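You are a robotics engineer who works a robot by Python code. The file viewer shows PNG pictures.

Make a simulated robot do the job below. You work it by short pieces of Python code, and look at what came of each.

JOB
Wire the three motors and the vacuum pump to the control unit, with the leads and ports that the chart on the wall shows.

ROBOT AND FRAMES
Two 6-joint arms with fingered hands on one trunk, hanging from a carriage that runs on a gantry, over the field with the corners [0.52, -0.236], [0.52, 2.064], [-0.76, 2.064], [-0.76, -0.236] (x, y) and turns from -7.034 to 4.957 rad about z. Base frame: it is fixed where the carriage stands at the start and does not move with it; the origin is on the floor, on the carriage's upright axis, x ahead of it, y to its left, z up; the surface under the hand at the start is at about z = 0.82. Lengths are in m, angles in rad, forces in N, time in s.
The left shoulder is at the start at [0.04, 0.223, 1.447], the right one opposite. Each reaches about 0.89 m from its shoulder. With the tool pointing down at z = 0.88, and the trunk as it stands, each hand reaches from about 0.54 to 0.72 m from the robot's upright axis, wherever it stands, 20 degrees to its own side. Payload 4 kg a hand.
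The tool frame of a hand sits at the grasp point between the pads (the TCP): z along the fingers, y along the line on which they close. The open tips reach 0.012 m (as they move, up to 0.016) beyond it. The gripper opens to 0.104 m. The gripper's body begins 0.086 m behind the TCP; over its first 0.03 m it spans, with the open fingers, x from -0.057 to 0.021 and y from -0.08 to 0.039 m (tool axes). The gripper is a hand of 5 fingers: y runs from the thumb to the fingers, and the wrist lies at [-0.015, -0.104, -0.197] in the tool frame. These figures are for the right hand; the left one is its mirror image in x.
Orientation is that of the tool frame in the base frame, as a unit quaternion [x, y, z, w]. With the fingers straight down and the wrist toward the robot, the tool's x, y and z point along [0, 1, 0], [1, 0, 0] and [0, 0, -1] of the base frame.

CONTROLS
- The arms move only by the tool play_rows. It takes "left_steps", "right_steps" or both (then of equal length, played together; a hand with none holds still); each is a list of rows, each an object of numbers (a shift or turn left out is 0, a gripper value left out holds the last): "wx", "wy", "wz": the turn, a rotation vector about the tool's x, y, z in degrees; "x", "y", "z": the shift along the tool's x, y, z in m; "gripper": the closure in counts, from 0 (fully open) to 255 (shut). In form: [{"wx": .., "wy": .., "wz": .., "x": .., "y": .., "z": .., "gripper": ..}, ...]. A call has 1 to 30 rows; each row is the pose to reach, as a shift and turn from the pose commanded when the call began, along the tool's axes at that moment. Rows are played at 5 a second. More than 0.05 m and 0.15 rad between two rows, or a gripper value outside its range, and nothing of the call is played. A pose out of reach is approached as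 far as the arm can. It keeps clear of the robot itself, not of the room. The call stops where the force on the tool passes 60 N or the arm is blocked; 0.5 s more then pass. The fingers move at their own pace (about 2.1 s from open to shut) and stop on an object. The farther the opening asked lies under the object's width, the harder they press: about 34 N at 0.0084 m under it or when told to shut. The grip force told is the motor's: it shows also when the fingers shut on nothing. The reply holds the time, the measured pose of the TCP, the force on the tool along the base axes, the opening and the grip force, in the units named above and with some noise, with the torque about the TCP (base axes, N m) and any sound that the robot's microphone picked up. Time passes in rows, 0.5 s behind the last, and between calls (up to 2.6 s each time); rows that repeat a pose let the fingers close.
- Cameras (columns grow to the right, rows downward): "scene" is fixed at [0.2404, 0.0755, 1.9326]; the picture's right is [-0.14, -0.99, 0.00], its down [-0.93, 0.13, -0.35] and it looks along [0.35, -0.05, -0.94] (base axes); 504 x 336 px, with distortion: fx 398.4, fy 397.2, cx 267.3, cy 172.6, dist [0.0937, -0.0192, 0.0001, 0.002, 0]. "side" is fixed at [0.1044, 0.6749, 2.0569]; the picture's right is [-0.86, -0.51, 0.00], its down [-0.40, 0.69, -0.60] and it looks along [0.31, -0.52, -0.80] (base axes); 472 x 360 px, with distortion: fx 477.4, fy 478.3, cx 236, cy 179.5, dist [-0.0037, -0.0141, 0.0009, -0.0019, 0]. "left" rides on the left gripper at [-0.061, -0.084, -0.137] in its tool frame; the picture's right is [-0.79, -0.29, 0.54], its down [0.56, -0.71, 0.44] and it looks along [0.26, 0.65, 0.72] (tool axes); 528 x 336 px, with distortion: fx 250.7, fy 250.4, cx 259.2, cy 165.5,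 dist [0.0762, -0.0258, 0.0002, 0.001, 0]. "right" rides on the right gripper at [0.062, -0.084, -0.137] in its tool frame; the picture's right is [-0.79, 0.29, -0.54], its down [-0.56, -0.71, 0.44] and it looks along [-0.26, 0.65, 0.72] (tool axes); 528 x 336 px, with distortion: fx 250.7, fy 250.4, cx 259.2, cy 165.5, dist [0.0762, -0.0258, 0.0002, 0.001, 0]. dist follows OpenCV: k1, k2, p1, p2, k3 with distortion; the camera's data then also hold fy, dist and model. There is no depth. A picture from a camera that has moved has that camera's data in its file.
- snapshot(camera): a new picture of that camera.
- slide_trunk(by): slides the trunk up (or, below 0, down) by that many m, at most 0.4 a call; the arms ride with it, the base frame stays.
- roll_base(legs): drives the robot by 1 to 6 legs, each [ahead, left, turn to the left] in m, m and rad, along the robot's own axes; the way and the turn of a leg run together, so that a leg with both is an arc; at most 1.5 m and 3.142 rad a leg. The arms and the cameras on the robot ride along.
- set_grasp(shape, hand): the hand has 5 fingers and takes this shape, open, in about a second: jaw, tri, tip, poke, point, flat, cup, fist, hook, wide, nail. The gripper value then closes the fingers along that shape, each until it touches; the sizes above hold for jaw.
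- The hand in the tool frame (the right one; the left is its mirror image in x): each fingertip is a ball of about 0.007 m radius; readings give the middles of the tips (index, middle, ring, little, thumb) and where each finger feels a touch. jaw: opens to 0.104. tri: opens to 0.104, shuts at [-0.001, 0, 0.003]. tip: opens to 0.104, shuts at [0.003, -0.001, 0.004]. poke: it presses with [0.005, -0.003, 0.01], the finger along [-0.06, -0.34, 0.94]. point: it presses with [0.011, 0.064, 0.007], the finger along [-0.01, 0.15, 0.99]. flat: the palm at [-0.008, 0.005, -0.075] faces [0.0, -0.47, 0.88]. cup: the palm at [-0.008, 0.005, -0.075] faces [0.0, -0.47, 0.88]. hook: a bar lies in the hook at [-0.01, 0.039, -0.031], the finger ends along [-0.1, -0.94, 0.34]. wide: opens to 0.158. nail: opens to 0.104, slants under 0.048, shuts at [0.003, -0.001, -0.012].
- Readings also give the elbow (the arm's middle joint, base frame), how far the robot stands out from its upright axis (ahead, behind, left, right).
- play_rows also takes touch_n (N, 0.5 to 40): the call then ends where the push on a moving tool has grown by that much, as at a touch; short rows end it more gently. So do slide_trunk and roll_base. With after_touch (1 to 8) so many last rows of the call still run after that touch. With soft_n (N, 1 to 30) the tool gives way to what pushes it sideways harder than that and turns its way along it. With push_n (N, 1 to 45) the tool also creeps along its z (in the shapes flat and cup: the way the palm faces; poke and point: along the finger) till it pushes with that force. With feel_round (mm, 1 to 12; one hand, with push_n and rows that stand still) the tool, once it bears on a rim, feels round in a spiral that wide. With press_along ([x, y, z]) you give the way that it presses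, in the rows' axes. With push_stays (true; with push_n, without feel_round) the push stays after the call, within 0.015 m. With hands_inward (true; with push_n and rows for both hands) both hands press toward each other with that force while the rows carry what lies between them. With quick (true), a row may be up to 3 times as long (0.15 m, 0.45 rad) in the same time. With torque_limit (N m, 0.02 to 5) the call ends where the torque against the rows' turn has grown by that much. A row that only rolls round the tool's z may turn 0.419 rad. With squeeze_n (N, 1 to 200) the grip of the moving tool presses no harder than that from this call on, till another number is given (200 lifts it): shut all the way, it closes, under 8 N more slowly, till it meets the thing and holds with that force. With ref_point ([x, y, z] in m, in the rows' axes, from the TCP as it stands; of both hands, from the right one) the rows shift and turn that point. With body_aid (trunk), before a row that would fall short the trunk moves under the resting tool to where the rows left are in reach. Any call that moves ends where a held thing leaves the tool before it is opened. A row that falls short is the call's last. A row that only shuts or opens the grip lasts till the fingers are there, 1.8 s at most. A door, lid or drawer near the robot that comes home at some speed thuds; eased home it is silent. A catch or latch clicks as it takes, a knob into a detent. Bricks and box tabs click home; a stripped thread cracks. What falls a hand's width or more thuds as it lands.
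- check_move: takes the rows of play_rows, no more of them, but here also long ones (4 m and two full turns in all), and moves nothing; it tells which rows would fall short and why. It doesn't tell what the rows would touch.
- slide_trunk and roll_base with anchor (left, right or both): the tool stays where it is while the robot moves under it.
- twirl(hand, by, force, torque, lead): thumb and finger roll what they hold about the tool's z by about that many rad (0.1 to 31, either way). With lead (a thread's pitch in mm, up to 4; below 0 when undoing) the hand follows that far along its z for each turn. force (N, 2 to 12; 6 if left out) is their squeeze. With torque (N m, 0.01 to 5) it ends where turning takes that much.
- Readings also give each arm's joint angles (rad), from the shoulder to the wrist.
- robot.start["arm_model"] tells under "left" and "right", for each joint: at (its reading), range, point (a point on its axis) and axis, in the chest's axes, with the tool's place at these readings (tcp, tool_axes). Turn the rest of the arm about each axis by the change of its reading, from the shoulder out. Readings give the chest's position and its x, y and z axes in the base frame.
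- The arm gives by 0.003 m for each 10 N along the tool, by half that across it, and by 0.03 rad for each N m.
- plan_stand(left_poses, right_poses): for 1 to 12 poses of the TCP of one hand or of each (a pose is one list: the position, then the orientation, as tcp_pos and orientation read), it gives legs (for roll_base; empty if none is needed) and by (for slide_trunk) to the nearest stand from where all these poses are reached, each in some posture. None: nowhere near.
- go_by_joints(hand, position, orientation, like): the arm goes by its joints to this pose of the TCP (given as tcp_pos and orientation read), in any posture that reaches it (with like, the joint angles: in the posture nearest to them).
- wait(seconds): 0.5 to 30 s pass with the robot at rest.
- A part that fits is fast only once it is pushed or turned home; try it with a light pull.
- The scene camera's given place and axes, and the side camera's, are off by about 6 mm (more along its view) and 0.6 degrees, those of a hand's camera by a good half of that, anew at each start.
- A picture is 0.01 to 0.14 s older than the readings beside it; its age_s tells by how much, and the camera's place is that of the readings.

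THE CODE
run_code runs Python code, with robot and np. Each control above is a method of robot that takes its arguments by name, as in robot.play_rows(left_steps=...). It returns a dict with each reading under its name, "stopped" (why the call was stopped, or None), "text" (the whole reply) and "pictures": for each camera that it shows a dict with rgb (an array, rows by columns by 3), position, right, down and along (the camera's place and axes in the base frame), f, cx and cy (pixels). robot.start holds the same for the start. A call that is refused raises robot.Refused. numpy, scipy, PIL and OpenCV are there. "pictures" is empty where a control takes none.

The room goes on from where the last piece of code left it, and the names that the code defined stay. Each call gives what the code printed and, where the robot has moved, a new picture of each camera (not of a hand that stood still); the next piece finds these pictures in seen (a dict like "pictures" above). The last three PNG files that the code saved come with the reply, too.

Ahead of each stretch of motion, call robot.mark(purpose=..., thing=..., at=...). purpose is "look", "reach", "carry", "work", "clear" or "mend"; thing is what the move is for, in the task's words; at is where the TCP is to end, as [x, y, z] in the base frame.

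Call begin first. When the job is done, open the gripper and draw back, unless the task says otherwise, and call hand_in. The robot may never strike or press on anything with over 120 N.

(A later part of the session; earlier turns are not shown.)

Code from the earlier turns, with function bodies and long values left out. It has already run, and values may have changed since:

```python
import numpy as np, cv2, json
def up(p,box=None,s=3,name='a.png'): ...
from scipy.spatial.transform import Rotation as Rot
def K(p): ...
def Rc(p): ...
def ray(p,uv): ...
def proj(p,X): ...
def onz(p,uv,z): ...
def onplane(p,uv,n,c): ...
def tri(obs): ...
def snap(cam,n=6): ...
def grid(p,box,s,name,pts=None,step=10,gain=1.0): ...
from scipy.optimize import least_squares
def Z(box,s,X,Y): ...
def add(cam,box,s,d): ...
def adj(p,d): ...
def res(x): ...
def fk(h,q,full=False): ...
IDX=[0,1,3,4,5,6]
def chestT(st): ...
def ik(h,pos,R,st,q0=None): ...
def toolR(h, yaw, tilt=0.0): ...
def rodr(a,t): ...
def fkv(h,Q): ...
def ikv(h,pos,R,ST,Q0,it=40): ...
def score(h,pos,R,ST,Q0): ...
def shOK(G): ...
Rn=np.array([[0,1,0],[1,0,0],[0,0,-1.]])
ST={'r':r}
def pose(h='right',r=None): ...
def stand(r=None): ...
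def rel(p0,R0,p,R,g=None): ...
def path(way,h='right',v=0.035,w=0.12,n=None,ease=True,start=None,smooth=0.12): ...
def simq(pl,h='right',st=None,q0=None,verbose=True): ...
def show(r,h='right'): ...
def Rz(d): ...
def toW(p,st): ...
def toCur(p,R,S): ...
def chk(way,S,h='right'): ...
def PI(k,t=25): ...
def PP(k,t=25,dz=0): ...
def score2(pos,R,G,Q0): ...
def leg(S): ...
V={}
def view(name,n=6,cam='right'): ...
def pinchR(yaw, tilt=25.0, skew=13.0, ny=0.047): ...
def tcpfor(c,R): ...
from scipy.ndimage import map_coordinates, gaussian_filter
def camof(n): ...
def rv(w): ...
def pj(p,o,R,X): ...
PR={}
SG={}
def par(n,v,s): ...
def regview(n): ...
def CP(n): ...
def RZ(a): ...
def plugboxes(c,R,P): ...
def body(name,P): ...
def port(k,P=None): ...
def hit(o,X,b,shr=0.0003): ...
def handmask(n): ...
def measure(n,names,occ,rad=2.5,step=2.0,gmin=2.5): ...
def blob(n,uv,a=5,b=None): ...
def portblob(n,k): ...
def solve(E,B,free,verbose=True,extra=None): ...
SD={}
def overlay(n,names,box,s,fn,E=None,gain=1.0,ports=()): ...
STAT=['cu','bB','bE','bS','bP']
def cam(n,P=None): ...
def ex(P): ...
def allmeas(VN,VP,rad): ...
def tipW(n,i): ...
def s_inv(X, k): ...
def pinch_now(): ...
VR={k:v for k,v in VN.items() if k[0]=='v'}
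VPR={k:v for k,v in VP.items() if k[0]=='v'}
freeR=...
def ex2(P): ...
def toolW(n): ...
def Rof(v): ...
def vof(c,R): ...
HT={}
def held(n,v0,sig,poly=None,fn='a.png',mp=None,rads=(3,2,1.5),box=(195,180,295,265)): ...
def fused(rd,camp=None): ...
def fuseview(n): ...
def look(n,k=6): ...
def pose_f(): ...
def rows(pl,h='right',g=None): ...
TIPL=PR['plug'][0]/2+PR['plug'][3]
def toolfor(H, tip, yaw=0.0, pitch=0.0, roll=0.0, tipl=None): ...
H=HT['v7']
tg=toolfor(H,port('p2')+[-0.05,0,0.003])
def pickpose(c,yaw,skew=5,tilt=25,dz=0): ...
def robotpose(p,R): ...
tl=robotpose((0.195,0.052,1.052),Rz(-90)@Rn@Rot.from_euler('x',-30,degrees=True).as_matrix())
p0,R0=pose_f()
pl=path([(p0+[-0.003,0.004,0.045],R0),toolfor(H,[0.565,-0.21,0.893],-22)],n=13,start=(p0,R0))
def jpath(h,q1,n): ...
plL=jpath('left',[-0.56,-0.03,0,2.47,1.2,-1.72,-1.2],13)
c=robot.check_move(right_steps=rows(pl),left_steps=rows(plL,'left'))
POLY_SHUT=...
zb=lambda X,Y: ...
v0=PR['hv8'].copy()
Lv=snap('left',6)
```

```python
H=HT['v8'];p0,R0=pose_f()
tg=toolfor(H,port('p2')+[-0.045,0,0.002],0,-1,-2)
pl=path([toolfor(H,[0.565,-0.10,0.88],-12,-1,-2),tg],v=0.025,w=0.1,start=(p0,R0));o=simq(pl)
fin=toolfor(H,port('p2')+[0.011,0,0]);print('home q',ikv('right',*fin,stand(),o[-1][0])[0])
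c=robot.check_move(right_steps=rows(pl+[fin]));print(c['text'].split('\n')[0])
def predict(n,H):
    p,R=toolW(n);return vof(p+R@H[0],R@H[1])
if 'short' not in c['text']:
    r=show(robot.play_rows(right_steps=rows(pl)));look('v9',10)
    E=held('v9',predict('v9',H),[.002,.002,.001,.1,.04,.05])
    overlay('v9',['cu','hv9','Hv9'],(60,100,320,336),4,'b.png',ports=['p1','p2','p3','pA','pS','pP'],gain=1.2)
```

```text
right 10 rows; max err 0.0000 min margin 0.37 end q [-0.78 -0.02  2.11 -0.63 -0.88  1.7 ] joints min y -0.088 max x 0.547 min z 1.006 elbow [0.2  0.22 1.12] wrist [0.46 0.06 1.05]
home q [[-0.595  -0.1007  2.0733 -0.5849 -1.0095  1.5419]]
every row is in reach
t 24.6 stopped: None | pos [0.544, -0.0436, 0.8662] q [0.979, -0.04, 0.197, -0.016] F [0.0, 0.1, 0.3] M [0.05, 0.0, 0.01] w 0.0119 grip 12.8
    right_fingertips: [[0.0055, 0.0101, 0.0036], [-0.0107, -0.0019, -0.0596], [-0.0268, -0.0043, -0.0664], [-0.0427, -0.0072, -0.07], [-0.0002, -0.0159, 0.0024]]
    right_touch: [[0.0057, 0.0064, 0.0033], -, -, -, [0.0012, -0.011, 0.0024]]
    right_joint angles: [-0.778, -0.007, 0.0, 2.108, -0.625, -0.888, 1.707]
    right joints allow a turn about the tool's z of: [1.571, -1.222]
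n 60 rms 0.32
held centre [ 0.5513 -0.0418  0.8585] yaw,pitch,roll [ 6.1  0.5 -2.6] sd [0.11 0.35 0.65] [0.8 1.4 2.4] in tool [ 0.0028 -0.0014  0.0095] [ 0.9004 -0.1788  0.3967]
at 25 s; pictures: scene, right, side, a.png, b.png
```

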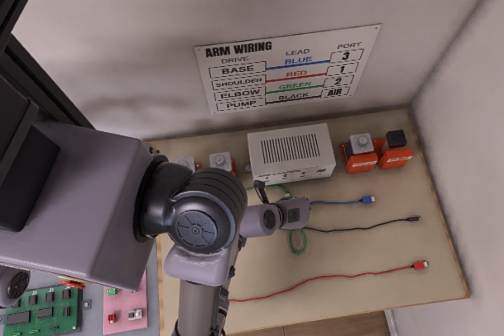

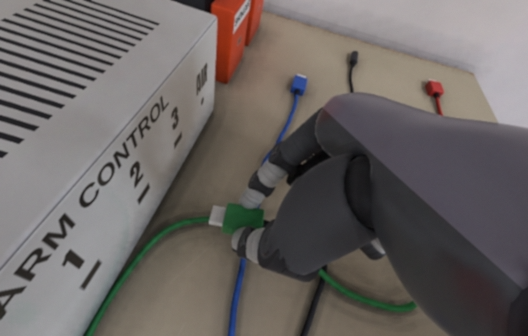

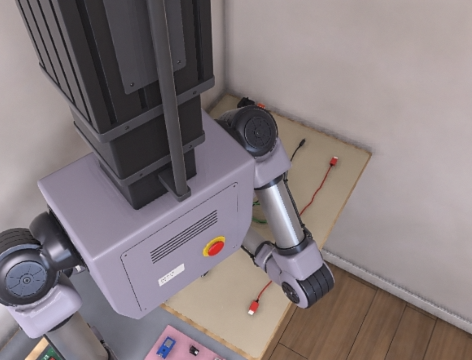

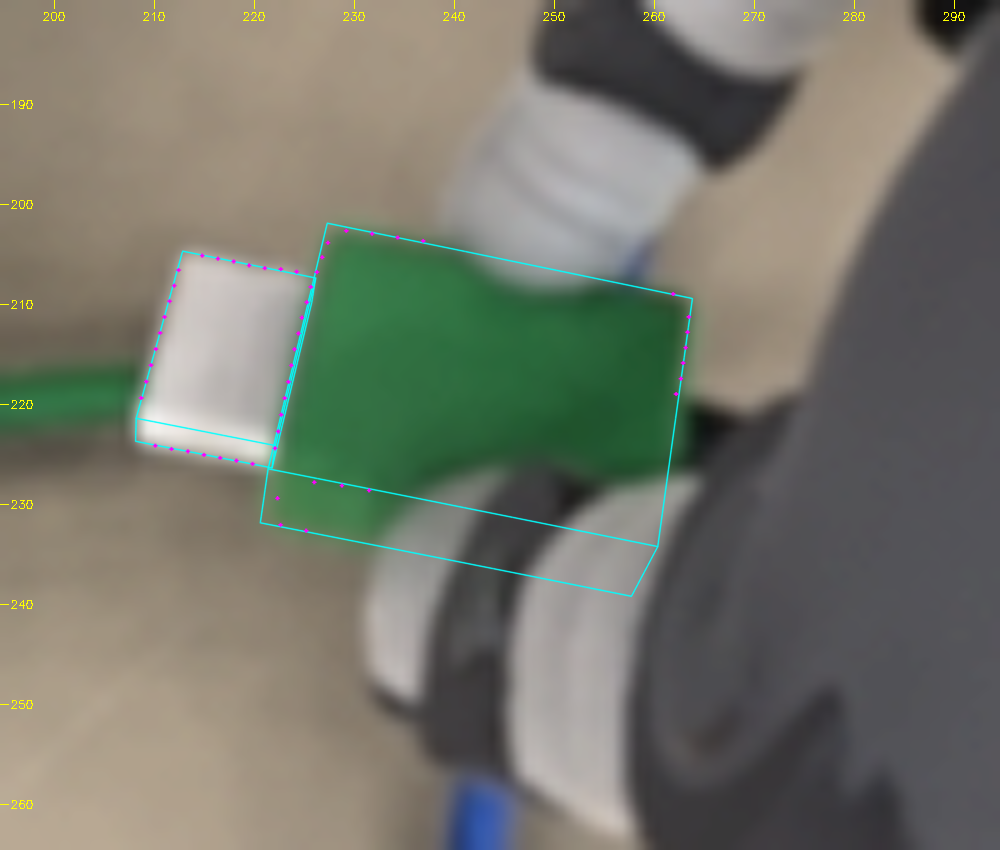

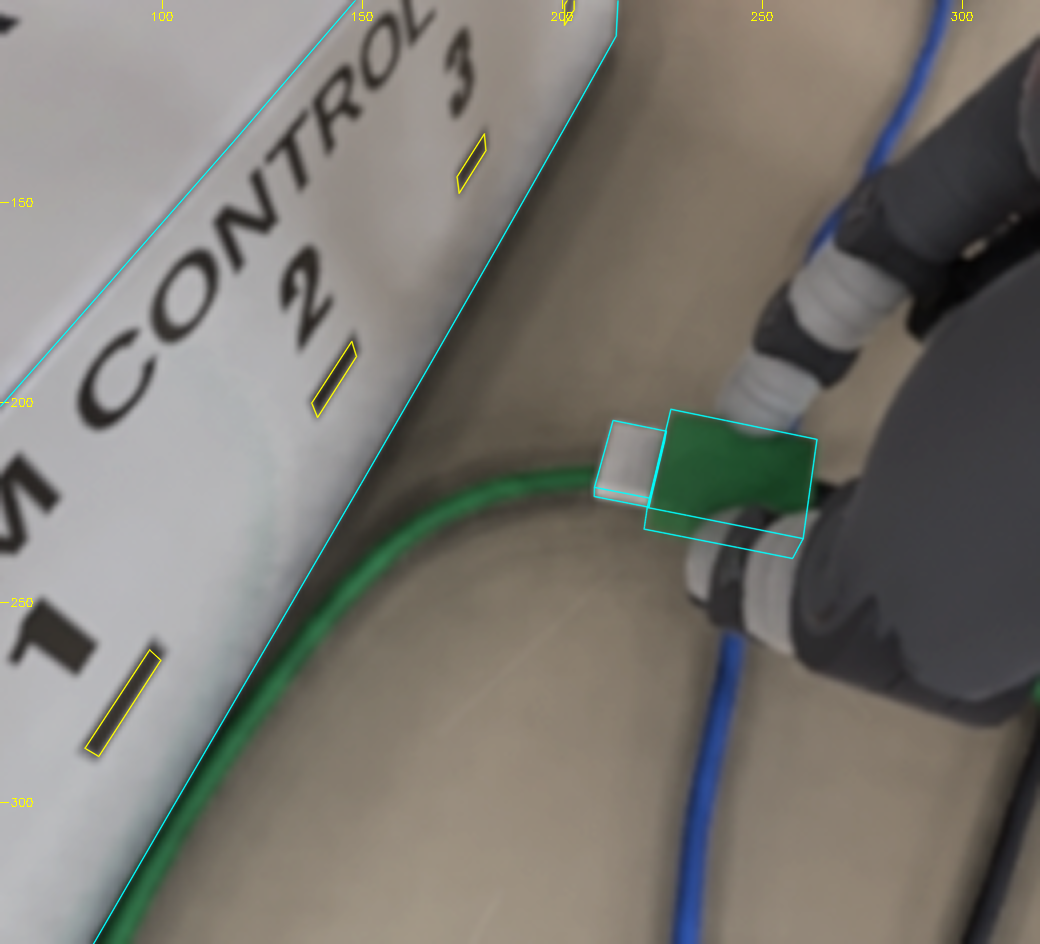

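```python
V['v8']['poly']=[POLY_SHUT[0],[(203,198),(266,198),(266,236),(203,236)]];pv9=V['v9']['poly'];V['v9']['poly']=POLY_SHUT+[[(100,336),(150,240),(175,215),(200,230),(120,336)]]
VR['v8']=['bS','bP','gblR'];VR['v9']=['cu','gblR','grdR'];VPR['v9']=['p1','p2','p3','pA'];freeR+=['d_v8','d_v9']
VR['v2']=['cu','bS','bP','ggrR','gblR']
for rad in (2,1.5):
    E,B=allmeas(VR,VPR,rad);solve(E,B,freeR,extra=ex2)
for k in freeR:
    if k[:2]!='d_' or k=='d_v9': print(k,PR[k],SD[k])
print([(n,k,(pj(V[n],*cam(n),port(k)[None])[0]-uv).round(2).tolist()) for n,k,uv in B])
V['v8']['poly']=POLY_SHUT;V['v9']['poly']=POLY_SHUT
def tiprel(n,P=None):
    P=PR if P is None else P;v=P['h'+n];p,R=toolW(n);t=np.array(V[n]['rd']['right_fingertips'])[[0,4]]@R.T+p
    return (t-v[:3])@Rof(v)
held('v7',PR['hv7']*[1,1,0,1,0,0]+[0,0,PR['tab'][0]+PR['plug'][2]/2,0,0,0],[.005,.005,.0003,.3,.03,.06],fn=None,poly=V['v7']['poly'])
print('v7 tips in plug frame',tiprel('v7')*1e3)
for n in ('v8','v9'):
    held(n,predict(n,HT[n]),[.003,.003,.003,.1,.06,.08],fn=None);print(n,tiprel(n)*1e3)
overlay('v9',['cu'],(70,170,180,300),8,'a.png',ports=[],gain=1.2)
```

```text
n 1328 rms 0.641
n 1345 rms 0.58
m_right [ 0.0012  0.0013  0.0029  0.0044  0.0028 -0.0094] [0.0005 0.0005 0.0008 0.0012 0.0014 0.0016]
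tab [0.8212 0.0014] [0.0006 0.0021]
cu [ 0.6195 -0.0657  0.1285  0.2273  0.0982] [0.0008 0.0008 0.0003 0.0005 0.0003]
box [0.0238 0.0715 0.0817] [0.0001 0.0002 0.0003]
bS [ 0.6194 -0.2652] [0.0007 0.0007]
bP [ 0.6197 -0.3648] [0.0007 0.0007]
plug [0.0258 0.0176 0.0099 0.0092 0.0121 0.004 ] [0.0002 0.0002 0.0002 0.0002 0.0003 0.0006]
ggrR [ 0.548  -0.4249 -1.6558] [0.0007 0.0006 0.0081]
gblR [ 0.5325 -0.2662 -1.5648] [0.0007 0.0006 0.0115]
grdR [ 0.3327 -0.3591 -1.5354] [0.0006 0.0006 0.0145]
op1 [0.0783 0.037 ] [0.0003 0.0004]
op2 [0.0261 0.0374] [0.0002 0.0003]
op3 [-0.0259  0.0376] [0.0003 0.0003]
opA [-0.0781  0.0378] [0.0003 0.0003]
opS [-0.      0.0385] [0.0004 0.0005]
opP [-0.0004  0.0382] [0.0002 0.0004]
s1 [-0.0002  0.0007 -0.    ] [0.0007 0.0007 0.0013]
s2 [-0.0004  0.0002 -0.0006] [0.0007 0.0006 0.0011]
d_v9 [-0.0006  0.0002  0.     -0.0008 -0.0006 -0.0004] [0.0004 0.0004 0.0004 0.0011 0.0011 0.001 ]
[('v0', 'p1', [-0.07, 0.09]), ('v0', 'p2', [0.04, 0.03]), ('v0', 'p3', [0.21, 0.06]), ('v0', 'pA', [0.22, 0.06]), ('v0', 'pS', [0.2, -0.01]), ('v0', 'pP', [0.13, -0.12]), ('v1', 'pP', [0.04, -0.05]), ('v2', 'p2', [0.05, -0.05]), ('v2', 'p3', [-0.04, -0.02]), ('v2', 'pA', [-0.09, -0.06]), ('v2', 'pS', [-0.08, 0.07]), ('v2', 'pP', [-0.28, 0.18]), ('v9', 'p1', [-0.03, -0.02]), ('v9', 'p2', [-0.3, 0.02]), ('v9', 'p3', [-0.38, 0.02]), ('v9', 'pA', [-0.35, 0.03])]
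n 58 rms 0.546
held centre [ 0.5491 -0.4226  0.826 ] yaw,pitch,roll [-70.4  -0.    1.8] sd [0.24 0.12 0.29] [0.9 1.5 2.6] in tool [-0.0001 -0.0013  0.0069] [ 0.8089 -0.4299  0.4011]
v7 tips in plug frame [[ -1.1911 -12.1374   4.2724]
 [ -1.7261  13.7564   2.1079]]
n 64 rms 0.316
held centre [ 0.5472 -0.2036  0.8906] yaw,pitch,roll [-43.2  -3.5  -4.5] sd [0.25 0.37 0.8 ] [0.8 1.5 2.4] in tool [ 0.0039 -0.0012  0.0097] [ 0.927  -0.0831  0.3658]
v8 [[ -1.0027 -12.8108   4.6245]
 [ -3.3712  13.885    6.8658]]
n 60 rms 0.328
held centre [ 0.5505 -0.0422  0.8585] yaw,pitch,roll [ 6.6  0.4 -3. ] sd [0.12 0.43 0.84] [0.8 1.6 3.2] in tool [ 0.0027 -0.0012  0.0096] [ 0.8993 -0.1866  0.3955]
v9 [[ -1.9603 -11.7621   5.4112]
 [ -2.7083  14.8291   6.9213]]
at 25 s; pictures: a.png
```

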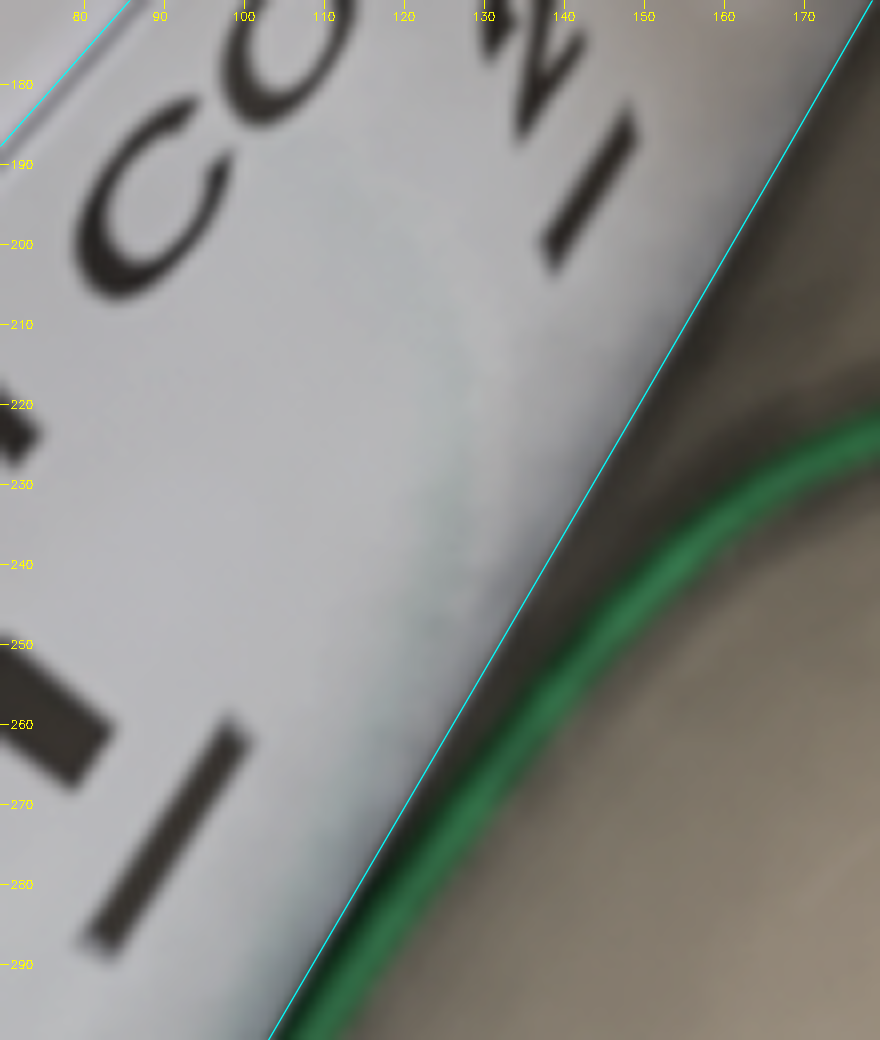

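```python
def corr(n,dtip=(0,0,0),dang=(0,0,0),tipl=None):
    # in-tool pose of the plug from view n, with hand corrections in the world frame
    v=PR['h'+n].copy();v[:3]+=dtip;v[3:]+=np.radians(dang);p,R=toolW(n);return (R.T@(v[:3]-p),R.T@Rof(v))
def tipof(n,tipl=None):
    v=PR['h'+n];return v[:3]+Rof(v)@[TIPL if tipl is None else tipl,0,0]
H=corr('v9',(0,0.0003,0.0005),(0,-0.5,1.5));p0,R0=pose_f()
tg=toolfor(H,port('p2')+[-0.006,0,0])
pl=path([tg],v=0.012,w=0.05,start=(p0,R0));simq(pl)
r=show(robot.play_rows(right_steps=rows(pl)));look('v10',10)
E=held('v10',predict('v10',HT['v9']),[.002,.002,.002,.1,.05,.06]);print('tips',tiprel('v10')*1e3)
print('tip',tipof('v10'),'port',port('p2'),'tool err',(pose_f()[0]-tg[0])*1e3)
overlay('v10',['cu','hv10','Hv10'],(140,100,320,300),5,'b.png',ports=['p1','p2','p3','pA'],gain=1.3)
```

```text
right 6 rows; max err 0.0000 min margin 0.27 end q [-0.62 -0.13  2.07 -0.67 -1.02  1.68] joints min y 0.027 max x 0.526 min z 1.005 elbow [0.26 0.24 1.09] wrist [0.52 0.07 1.05]
t 26.2 stopped: None | pos [0.5867, -0.0405, 0.8679] q [0.975, -0.098, 0.201, -0.018] F [-0.6, 0.9, -0.4] M [0.01, -0.01, -0.04] w 0.0119 grip 13.3
    right_fingertips: [[0.0055, 0.0101, 0.0036], [-0.0107, -0.0019, -0.0596], [-0.0268, -0.0043, -0.0664], [-0.0427, -0.0072, -0.07], [-0.0002, -0.0159, 0.0024]]
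    right_touch: [[0.0062, 0.0061, 0.0045], -, -, -, [0.0014, -0.0108, 0.0033]]
    right_joint angles: [-0.625, -0.127, 0.0, 2.073, -0.667, -1.018, 1.674]
    right joints allow a turn about the tool's z of: [1.222, -1.047]
n 57 rms 0.521
held centre [ 0.5933 -0.0384  0.864 ] yaw,pitch,roll [-1.3  3.  -2.3] sd [0.1  0.41 0.87] [0.8 1.2 3. ] in tool [ 0.0044 -0.0034  0.0062] [ 0.8838 -0.1576  0.4406]
tips [[ -2.2974 -13.5988   1.1398]
 [ -3.7647  12.9407   2.992 ]]
tip [ 0.6153 -0.0389  0.8629] port [ 0.6195 -0.0396  0.8586] tool err [ 1.1628 -0.047   1.897 ]
at 26 s; pictures: scene, right, side, a.png, b.png
```

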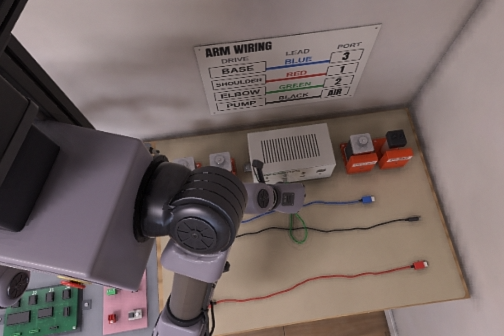

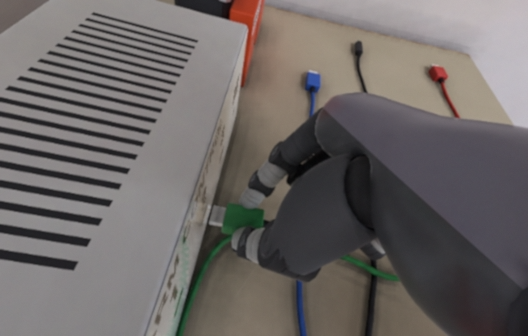

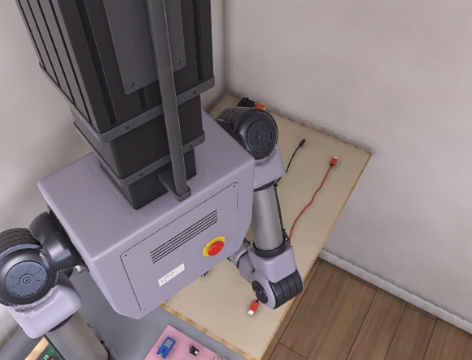

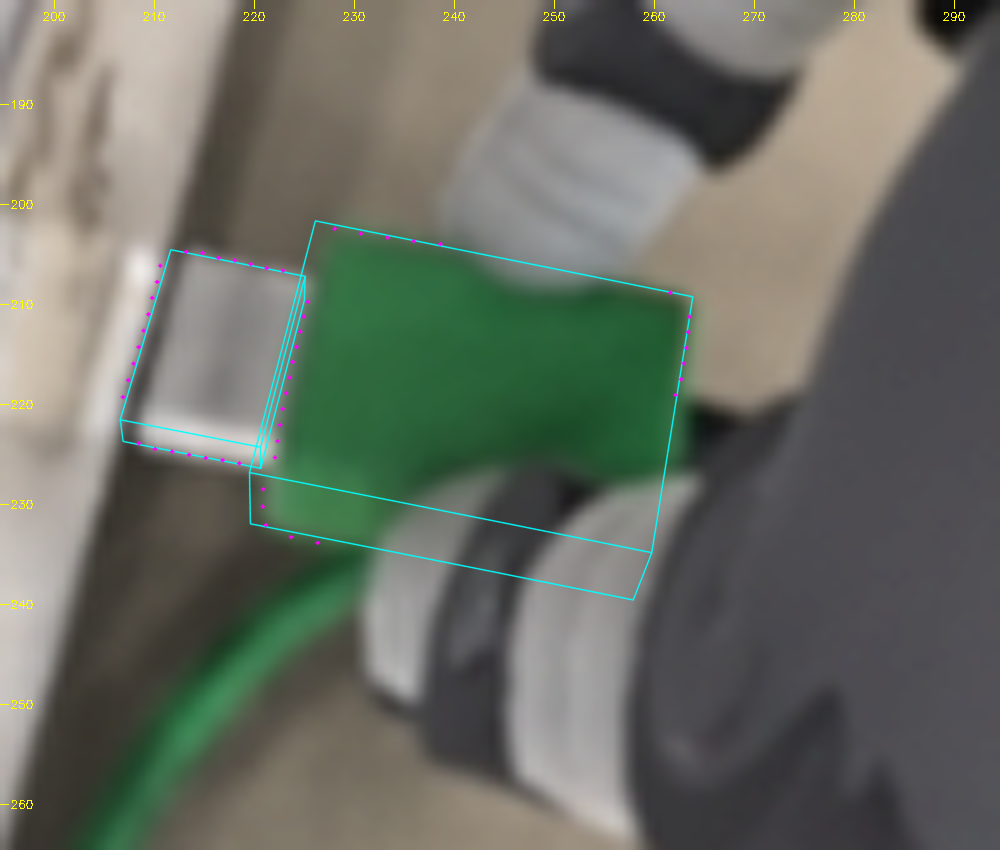

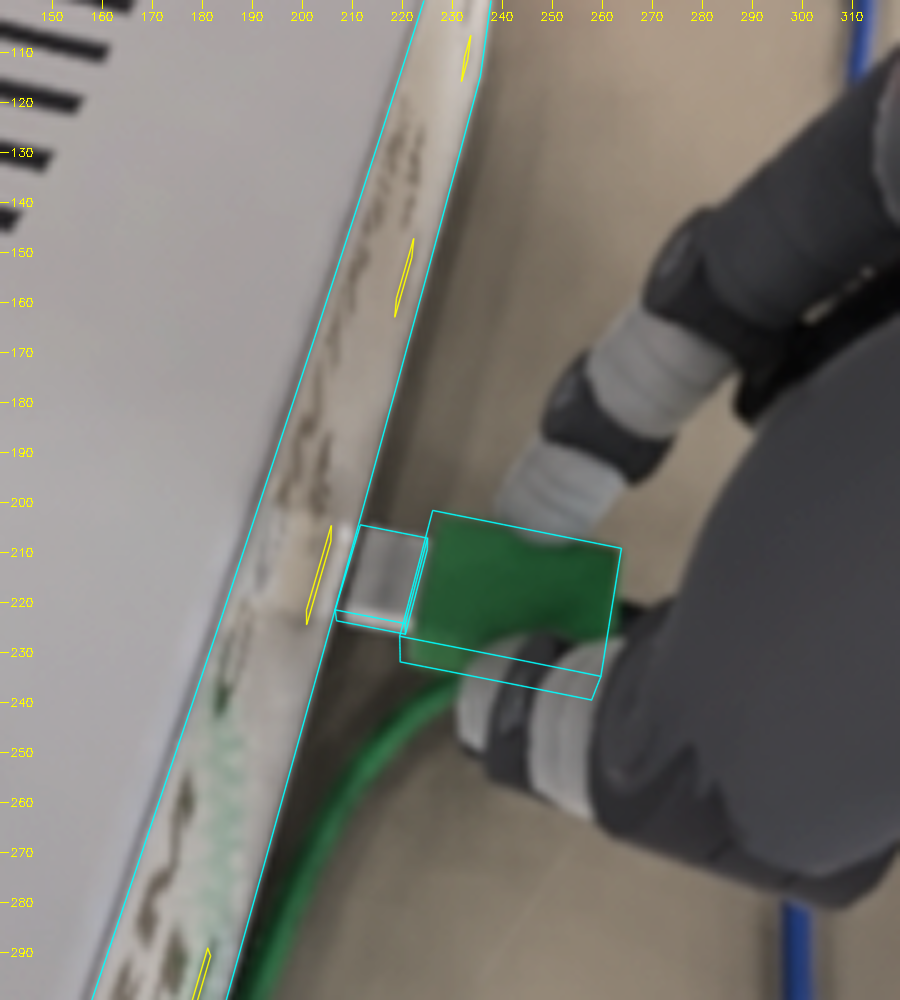

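```python
zt=PR['tab'][0]+PR['cu'][4]
a=[onz(CP('v0'),Z((0,10),7,*q),zt) for q in [(265,316),(514,197),(937,761),(1096,613)]];print(np.array(a))
a=np.array(a);par('vent',[a[[0,2],0].mean()-PR['cu'][0]-0.001,a[[1,3],0].mean()-PR['cu'][0]+0.001,a[:2,1].mean()-PR['cu'][1],a[2:,1].mean()-PR['cu'][1],0.003],[.003]*4+[.001])
body0=body
def body(name,P):
    if name[0]=='w':
        zt,ya=P['tab'];R=RZ(ya);x0,x1,y0,y1,w=P['vent'];i=int(name[1:])
        return np.r_[P['cu'][:2],zt]+R@[(x0+x1)/2,y0+(y1-y0)*i/19,P['cu'][4]+1e-5],R,np.array([(x1-x0)/2,w/2,1e-5])
    return body0(name,P)
VENT=['w%d'%i for i in range(20)]
def ventmeas(n,rad=2.0,ids=range(0,20)):
    # centre lines of the dark slots, and their ends
    p=V[n];o,R=cam(n);m=handmask(n);out=[];im=p['sm'].mean(2)
    for i in ids:
        c,Rb,hs=body('w%d'%i,PR);U=np.array([[s,0,1] for s in(-.7,0,.7)]+[[-1,0,1],[1,0,1]],float);X=c+(U*hs)@Rb.T;Xc=(X-o)@R
        uv=pj(p,o,R,X);t=pj(p,o,R,X+1e-4*Rb[:,0])-uv;t/=np.linalg.norm(t,axis=1)[:,None];b=pj(p,o,R,X+1e-3*Rb[:,1])-uv
        keep=[]
        for j in range(5):
            if not(Xc[j,2]>0.03 and np.hypot(*Xc[j,:2])<1.3*Xc[j,2] and 8<uv[j,0]<519 and 8<uv[j,1]<327) or m[int(uv[j,1]),int(uv[j,0])]: continue
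            if j<3:
                nr=np.array([-t[j,1],t[j,0]]);half=abs(b[j]@nr)*4.0;s=np.linspace(-half,half,41);q=uv[j]+s[:,None]*nr;I=map_coordinates(im,[q[:,1],q[:,0]],order=1)
                w=np.clip(I.max()-I-0.35*np.ptp(I),0,None)
                if np.ptp(I)<15: continue
                keep.append((U[j],uv[j]+nr*(w@s/w.sum()),nr,0.8))
            elif np.linalg.norm(b[j])>0.9:
                s=np.arange(-4,4.01,.25);q=uv[j]+s[:,None]*t[j];I=map_coordinates(im,[q[:,1],q[:,0]],order=1)
                if np.ptp(I)<25: continue
                g=np.abs(np.gradient(I));w=np.clip(g-0.4*g.max(),0,None);bb=b[j]/np.linalg.norm(b[j])
                keep.append((U[j],uv[j]+t[j]*(w@s/w.sum()),np.array([-bb[1],bb[0]]),0.6))
        if keep: out.append((n,'w%d'%i,*[np.array([k[a] for k in keep]) for a in range(4)]))
    return out
V['v10']['poly']=[POLY_SHUT[0],[(195,195),(266,195),(266,240),(200,336),(165,336)]]
VR['v10']=['gblR','grdR'];freeR+=['d_v10','vent']
VV=['v0','v2','v4','v9','v10']
for it in range(3):
    E,B=allmeas(VR,VPR,1.5)
    for n in VV: E+=ventmeas(n)
    E+=[e for e in measure('v10',['cu'],['cu'],1.5)]
    solve(E,B,['vent','d_v10'] if it==0 else freeR,extra=ex2)
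for k in freeR:
    if k[:2]!='d_' or k in('d_v9','d_v10'): print(k,PR[k],SD[k])
held('v9',predict('v9',HT['v9']),[.003,.003,.003,.1,.06,.08],fn=None)
H=corr('v9',(0,0.0003,0.0005),(0,-0.5,1.5));PR['hv10']=predict('v10',H);print('tip-port mm',(tipof('v10')-port('p2'))*1e3,np.degrees(PR['hv10'][3:]))
overlay('v10',['cu']+VENT,(0,0,300,336),3,'a.png',E);
```

```text
[[ 0.65    0.0126  0.9194]
 [ 0.7185  0.0126  0.9194]
 [ 0.6505 -0.1395  0.9194]
 [ 0.7186 -0.1393  0.9194]]
n 1646 rms 0.547
n 1752 rms 0.537
n 1746 rms 0.529
m_right [ 0.0013  0.0013  0.0029  0.0046  0.0025 -0.0094] [0.0004 0.0004 0.0008 0.0011 0.0013 0.0015]
tab [0.8211 0.0014] [0.0006 0.0019]
cu [ 0.6195 -0.0656  0.1285  0.2275  0.0982] [0.0008 0.0008 0.0003 0.0005 0.0003]
box [0.0237 0.0717 0.0819] [0.0001 0.0002 0.0002]
bS [ 0.6195 -0.2651] [0.0007 0.0007]
bP [ 0.6199 -0.3648] [0.0007 0.0007]
plug [0.0259 0.0176 0.0098 0.0092 0.012  0.004 ] [0.0002 0.0001 0.0002 0.0002 0.0003 0.0006]
ggrR [ 0.5481 -0.4248 -1.6572] [0.0007 0.0006 0.0081]
gblR [ 0.5326 -0.2662 -1.57  ] [0.0006 0.0006 0.011 ]
grdR [ 0.3327 -0.359  -1.5356] [0.0006 0.0006 0.0139]
op1 [0.0782 0.0371] [0.0003 0.0004]
op2 [0.026  0.0376] [0.0002 0.0003]
op3 [-0.026   0.0378] [0.0002 0.0003]
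opA [-0.0781  0.038 ] [0.0003 0.0003]
opS [-0.0001  0.0385] [0.0004 0.0005]
opP [-0.0004  0.038 ] [0.0002 0.0004]
s1 [-0.0002  0.0007  0.    ] [0.0007 0.0007 0.0013]
s2 [-0.0004  0.0003 -0.0005] [0.0007 0.0006 0.001 ]
d_v9 [-0.0007  0.0001  0.0003 -0.0002 -0.0009 -0.0004] [0.0003 0.0003 0.0003 0.001  0.0009 0.0009]
d_v10 [ 0.      0.0002 -0.0001 -0.0006  0.0002  0.0004] [0.0003 0.0003 0.0003 0.001  0.001  0.0009]
vent [ 0.0301  0.0998  0.0786 -0.0735  0.003 ] [0.0001 0.0003 0.0002 0.0002 0.001 ]
n 60 rms 0.342
held centre [ 0.5505 -0.0421  0.8587] yaw,pitch,roll [ 6.8  0.2 -3.2] sd [0.12 0.43 0.84] [0.8 1.6 3.3] in tool [ 0.0027 -0.0012  0.0096] [ 0.9    -0.1894  0.3926]
tip-port mm [-4.6512 -0.1135  2.0147] [ 0.2977 -0.5512 -0.1083]
at 26 s; pictures: a.png
```

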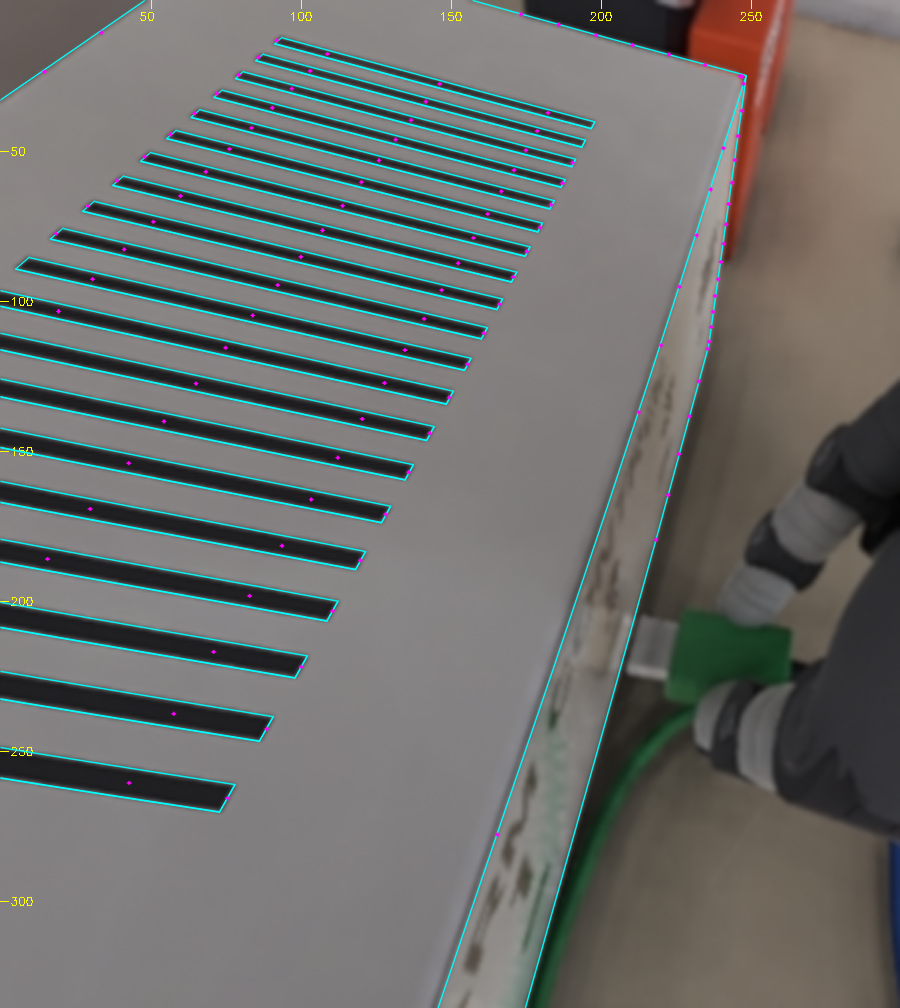

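```python
def wrows(ds,g=None):
    p0,R0=pose_f();return [rel(p0,R0,p0+np.array(d),R0,g) for d in ds]
def check(n,H,vent=True,names=('cu',),k=6,fn='a.png',pk='p2',tipl=None,box=(180,170,300,270)):
    look(n,k);V[n]['poly']=[POLY_SHUT[0],[(195,195),(266,195),(266,240),(195,240)]]
    for it in range(2):
        E=measure(n,list(names),STAT,2.0 if it==0 else 1.5)+(ventmeas(n) if vent else [])
        if E: solve(E,[],['d_'+n],verbose=False)
    PR['h'+n]=predict(n,H)
    print(n,'d',(PR['d_'+n][:3]*1e3).round(1),'tip-port mm (if unmoved in the pinch)',((tipof(n,tipl)-port(pk))*1e3).round(2),np.degrees(PR['h'+n][3:]).round(1))
    if fn: overlay(n,['h'+n,'H'+n],box,8,fn,gain=1.5,ports=[pk])
robot.mark(purpose="work",thing="green lead's right plug into port 2",at=toolfor(H,port('p2')+[0.009,0,0])[0].round(4).tolist())
ds=[(0.0005,0.0001,-0.0014),(0.0012,0.0001,-0.002)]+[(x,0.0001,-0.002) for x in np.arange(0.002,0.0151,0.001)]
r=show(robot.play_rows(right_steps=wrows(ds),touch_n=3))
check('v11',H)
```

```text
t 28.9 stopped: stopped in row 11 (right hand): the force on the tool changed by as much as was asked; the commanded pose now lies on the row's line, as far along as the tool got | pos [0.5936, -0.04, 0.8647] q [0.975, -0.097, 0.199, -0.019] F [-1.2, -0.4, 0.8] M [0.0, 0.01, 0.03] w 0.0108 grip 22.9
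    right_fingertips: [[0.0055, 0.0101, 0.0036], [-0.0107, -0.0019, -0.0596], [-0.0268, -0.0043, -0.0664], [-0.0427, -0.0072, -0.07], [-0.0003, -0.015, 0.0029]]
    right_touch: [[0.0057, 0.0068, 0.0043], -, -, -, [0.0011, -0.0108, 0.0024]]
    right_joint angles: [-0.607, -0.141, 0.0, 2.056, -0.679, -1.016, 1.669]
    right joints allow a turn about the tool's z of: [1.222, -5.061]
    stopped in row 11 (right hand): the force on the tool changed by as much as was asked; the commanded pose now lies on the row's line, as far along as the tool got
v11 d [-0.3 -0.1 -0.1] tip-port mm (if unmoved in the pinch) [ 1.17  1.12 -0.47] [ 0.3 -0.5 -0.1]
at 29 s; pictures: scene, right, side, a.png
```

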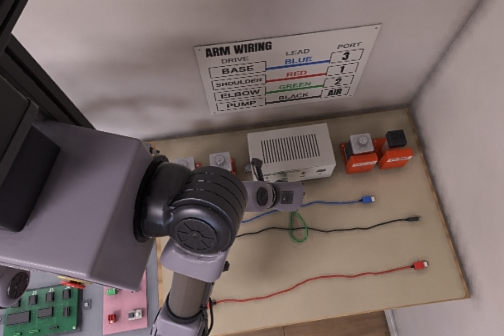

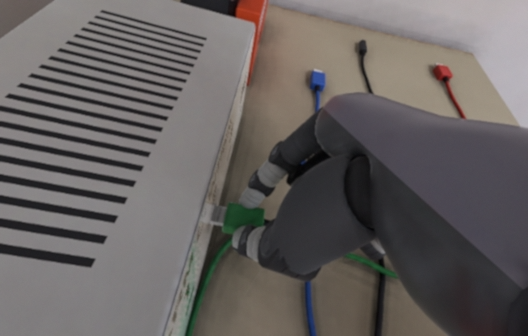

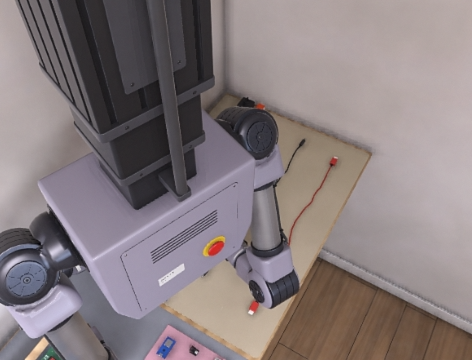

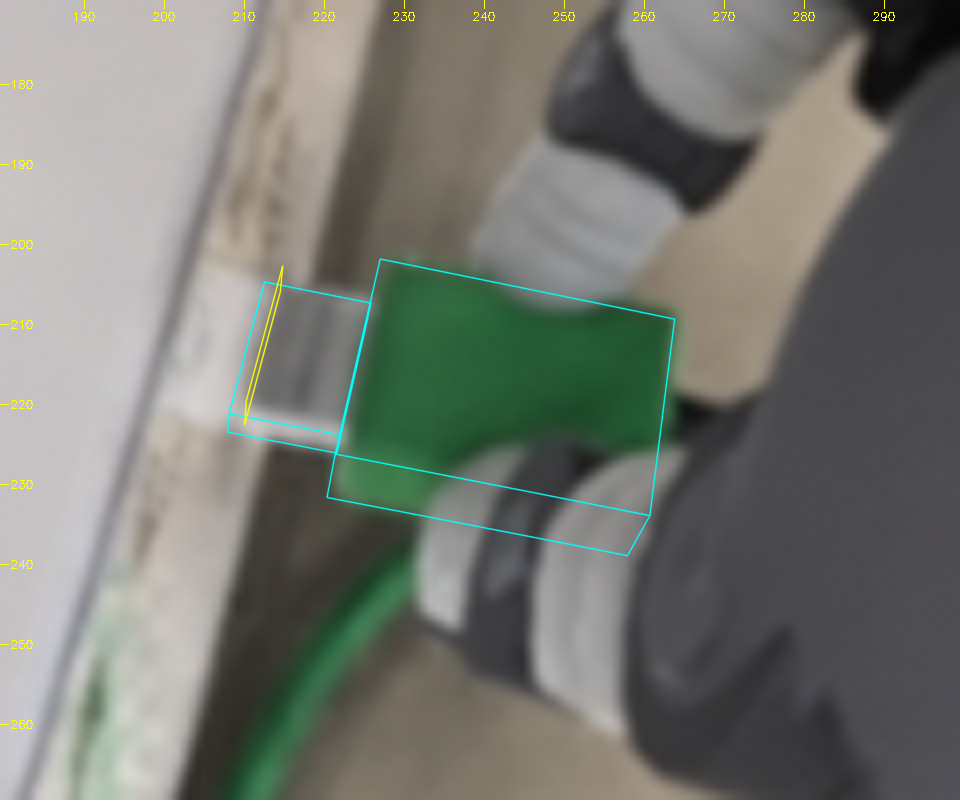

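```python
def along(d=(1,0,0)): return [float(a) for a in pose_f()[1].T@np.array(d,float)]
r=show(robot.play_rows(right_steps=[{} for _ in range(5)],push_n=12,feel_round=3,press_along=along()))
check('v12',H)
```

```text
t 45.7 stopped: None | pos [0.5969, -0.0397, 0.868] q [0.977, -0.105, 0.187, -0.013] F [-5.7, -3.7, -2.7] M [-0.07, 0.05, 0.0] w 0.0115 grip 29.6
    right_mean force: [-5.9, -0.07, 0.12]
    right_fingertips: [[0.0063, 0.0109, 0.0032], [-0.0107, -0.0019, -0.0596], [-0.0268, -0.0043, -0.0664], [-0.0427, -0.0072, -0.07], [0.0009, -0.0135, 0.0018]]
    right_touch: [[0.0056, 0.0085, 0.0046], -, -, -, [0.0017, -0.0101, 0.0023]]
    right_joint angles: [-0.576, -0.168, 0.0, 2.051, -0.705, -1.056, 1.646]
    right joints allow a turn about the tool's z of: [0.0, -4.189]
    the right tool went since the first touch: [0.0039, -0.0004, 0.0025]
v12 d [-0.6  0.  -0.2] tip-port mm (if unmoved in the pinch) [5.88 0.44 1.61] [-0.5  0.9 -0.4]
at 46 s; pictures: scene, right, side, a.png
```

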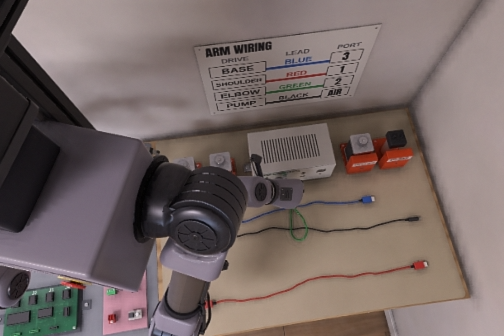

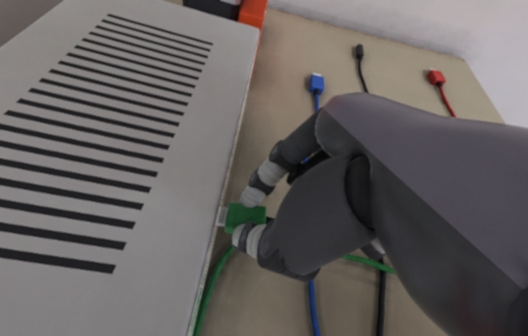

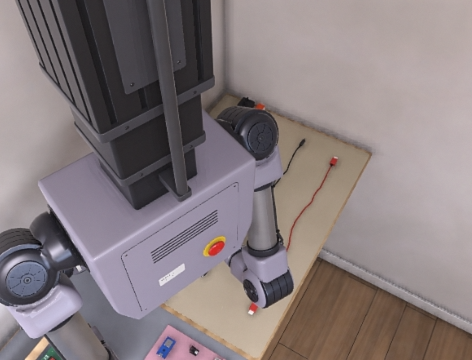

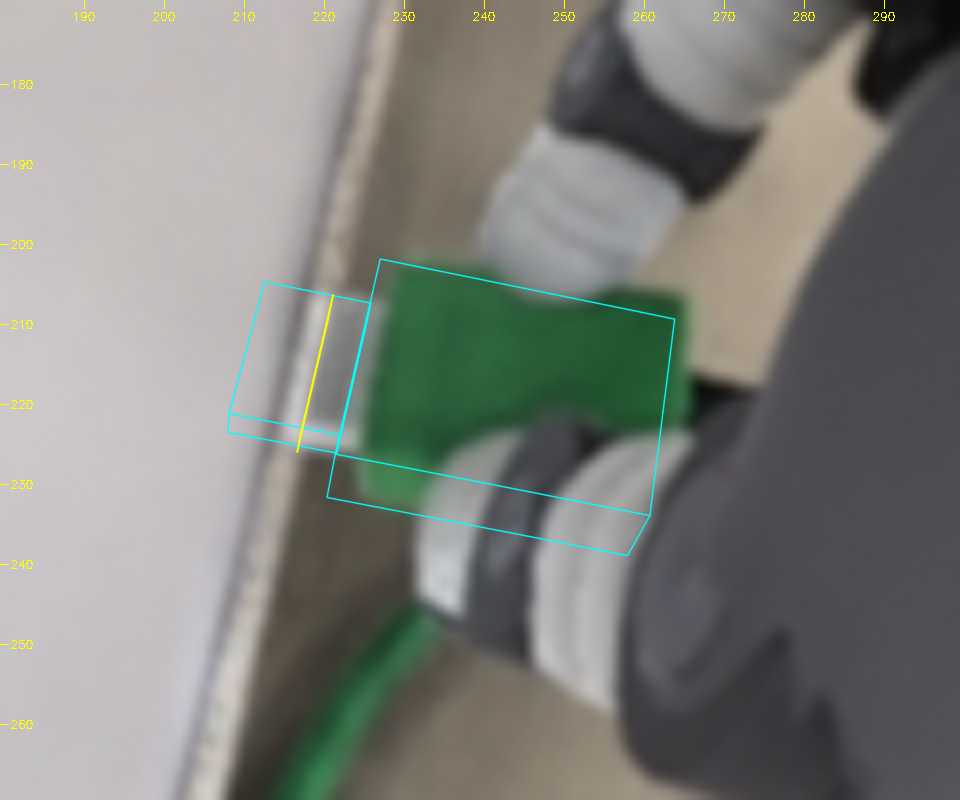

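```python
def heldin(n,pk,v0,mp=None,fn='a.png',sig=(.003,.003,.003,.15,.1,.06),con=0.0005,poly=None,tipl=None):
    # fit the plug while its axis passes through the port; only what stands out of the face is used
    V[n]['poly']=POLY_SHUT if poly is None else poly;par('h'+n,v0,sig);X=port(pk)
    def cons(P):
        v=P['h'+n];d=Rof(v)[:,0];q=v[:3]+d*(X[0]-v[0])/d[0];return (q-X)[1:]/con
    if mp:
        def e(P):
            r=[]
            for nm,u,uv in mp:
                c,Rb,hs=body(nm+n,P);r.append((pj(V[n],*cam(n,P),(c+Rb@(np.array(u)*hs))[None])[0]-uv)/0.7)
            return np.concatenate([(P['h'+n]-SG['h'+n][0])/SG['h'+n][1],cons(P)]+r)
        PR['h'+n]=least_squares(lambda x:e({**PR,'h'+n:x}),PR['h'+n]).x
    nm=['h'+n,'H'+n]
    for rad in (2.5,2,1.5):
        E0=measure(n,nm,nm,rad,step=1.5,gmin=1.5);E=[]
        for e_ in E0:
            c,Rb,hs=body(e_[1],PR);ok=(c+(e_[2]*hs)@Rb.T)[:,0]<X[0]-0.0015
            if ok.any(): E.append(e_[:2]+tuple(a[ok] for a in e_[2:]))
        solve(E,[],['h'+n],verbose=False,extra=cons)
    v=PR['h'+n];p,R=toolW(n);HT[n]=(R.T@(v[:3]-p),R.T@Rof(v))
    print(n,'depth mm %.1f'%((tipof(n,tipl)-X)[0]*1e3),'miss at face',(cons(PR)*con*1e3).round(1),'yaw,pitch,roll',np.degrees(v[3:]).round(1),'sd',np.degrees(SD['h'+n][3:]).round(1),'in tool',HT[n][0])
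    if fn: overlay(n,nm,(195,180,295,265),10,fn,E,gain=1.6,ports=[pk])
PS2=[[(237,199),(244,180),(252,160),(330,88),(528,110),(528,336),(400,336),(370,275),(310,298),(235,258),(227,244),(229,231),(238,222),(248,219),(259,220),(272,217),(278,205),(278,190),(263,199),(257,209),(243,208)]]
zb=lambda X,Y:Z((180,170),8,X,Y)
heldin('v12','p2',PR['hv12'],mp=[('h',(-1,-1,1),zb(688,293)),('h',(1,-1,1),zb(397,256)),('h',(1,1,-1),zb(357,494))],poly=PS2)
print('tips',tiprel('v12')*1e3)
for dx in (0.002,0.005,0.008): print(dx,robot.check_move(right_steps=wrows([(dx,0,-0.002)]))['text'].split('\n')[0])
p0,R0=pose_f();q0=np.array(ST['r']['right_joint angles'])[IDX]
for d in ([0,0,0,0],[0,0,0,.03],[0,.03,0,0],[0,.05,0,0],[0,0,.05,0],[0,0.07,-0.035,0]): print(d,ikv('right',p0+[.008,0,-.002],R0,stand()+d,q0)[0].round(2))
```

```text
v12 depth mm 4.0 miss at face [-0.2  0.1] yaw,pitch,roll [2.1 4.9 0. ] sd [0.9 1.8 2. ] in tool [0.0014 0.0003 0.0088]
tips [[ -0.6932 -11.3139   6.2452]
 [ -0.4185  13.6967   7.1791]]
0.002 every row is in reach
0.005 every row is in reach
0.008 every row is in reach
[0, 0, 0, 0] [[-0.55 -0.18  2.03 -0.71 -1.06  1.64]]
[0, 0, 0, 0.03] [[-0.55 -0.15  1.93 -0.74 -0.99  1.73]]
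[0, 0.03, 0, 0] [[-0.52 -0.05  2.02 -0.62 -1.11  1.68]]
[0, 0.05, 0, 0] [[-0.51  0.03  2.01 -0.56 -1.14  1.71]]
[0, 0, 0.05, 0] [[-0.59 -0.14  2.05 -0.7  -1.08  1.72]]
[0, 0.07, -0.035, 0] [[-0.46  0.07  1.99 -0.51 -1.14  1.68]]
at 46 s; pictures: scene, side, a.png
```

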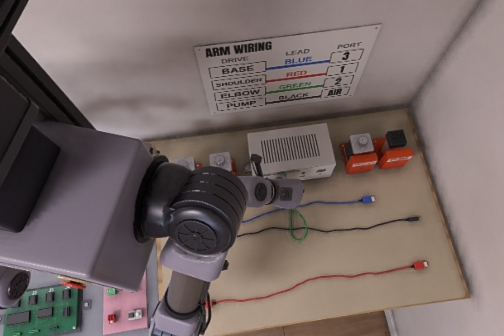

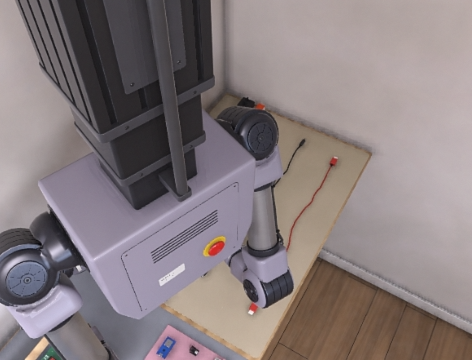

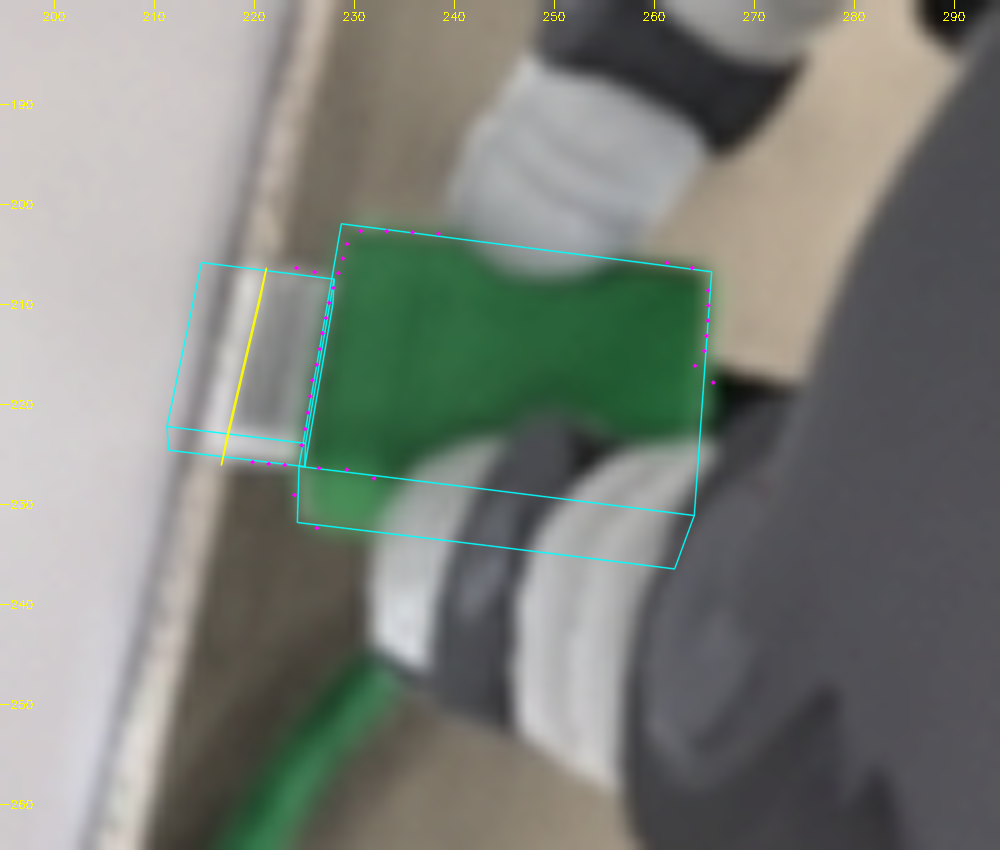

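```python
ds=[(0,-0.0002,-0.001),(0,-0.0004,-0.002)]+[(0,-0.0004,-0.002)]*7
r=show(robot.play_rows(right_steps=wrows(ds),push_n=13,press_along=along()))
check('v13',HT['v12'])
```

```text
t 47.8 stopped: None | pos [0.5971, -0.0394, 0.8681] q [0.977, -0.105, 0.187, -0.012] F [-12.4, -2.8, 2.2] M [-0.01, 0.0, -0.03] w 0.0117 grip 30.0
    right_mean force: [-12.33, -2.39, 1.89]
    right_fingertips: [[0.0063, 0.0109, 0.0032], [-0.0107, -0.0019, -0.0596], [-0.0268, -0.0043, -0.0664], [-0.0427, -0.0072, -0.07], [0.0009, -0.0135, 0.0018]]
    right_touch: [[0.0059, 0.0082, 0.0043], -, -, -, [0.0017, -0.0101, 0.0019]]
    right_joint angles: [-0.569, -0.173, 0.0, 2.044, -0.712, -1.056, 1.644]
    right joints allow a turn about the tool's z of: [0.0, -4.189]
v13 d [-0.5 -0.5 -0.8] tip-port mm (if unmoved in the pinch) [ 4.84  0.16 -1.37] [ 2.1  5.  -0. ]
at 48 s; pictures: scene, side, a.png
```

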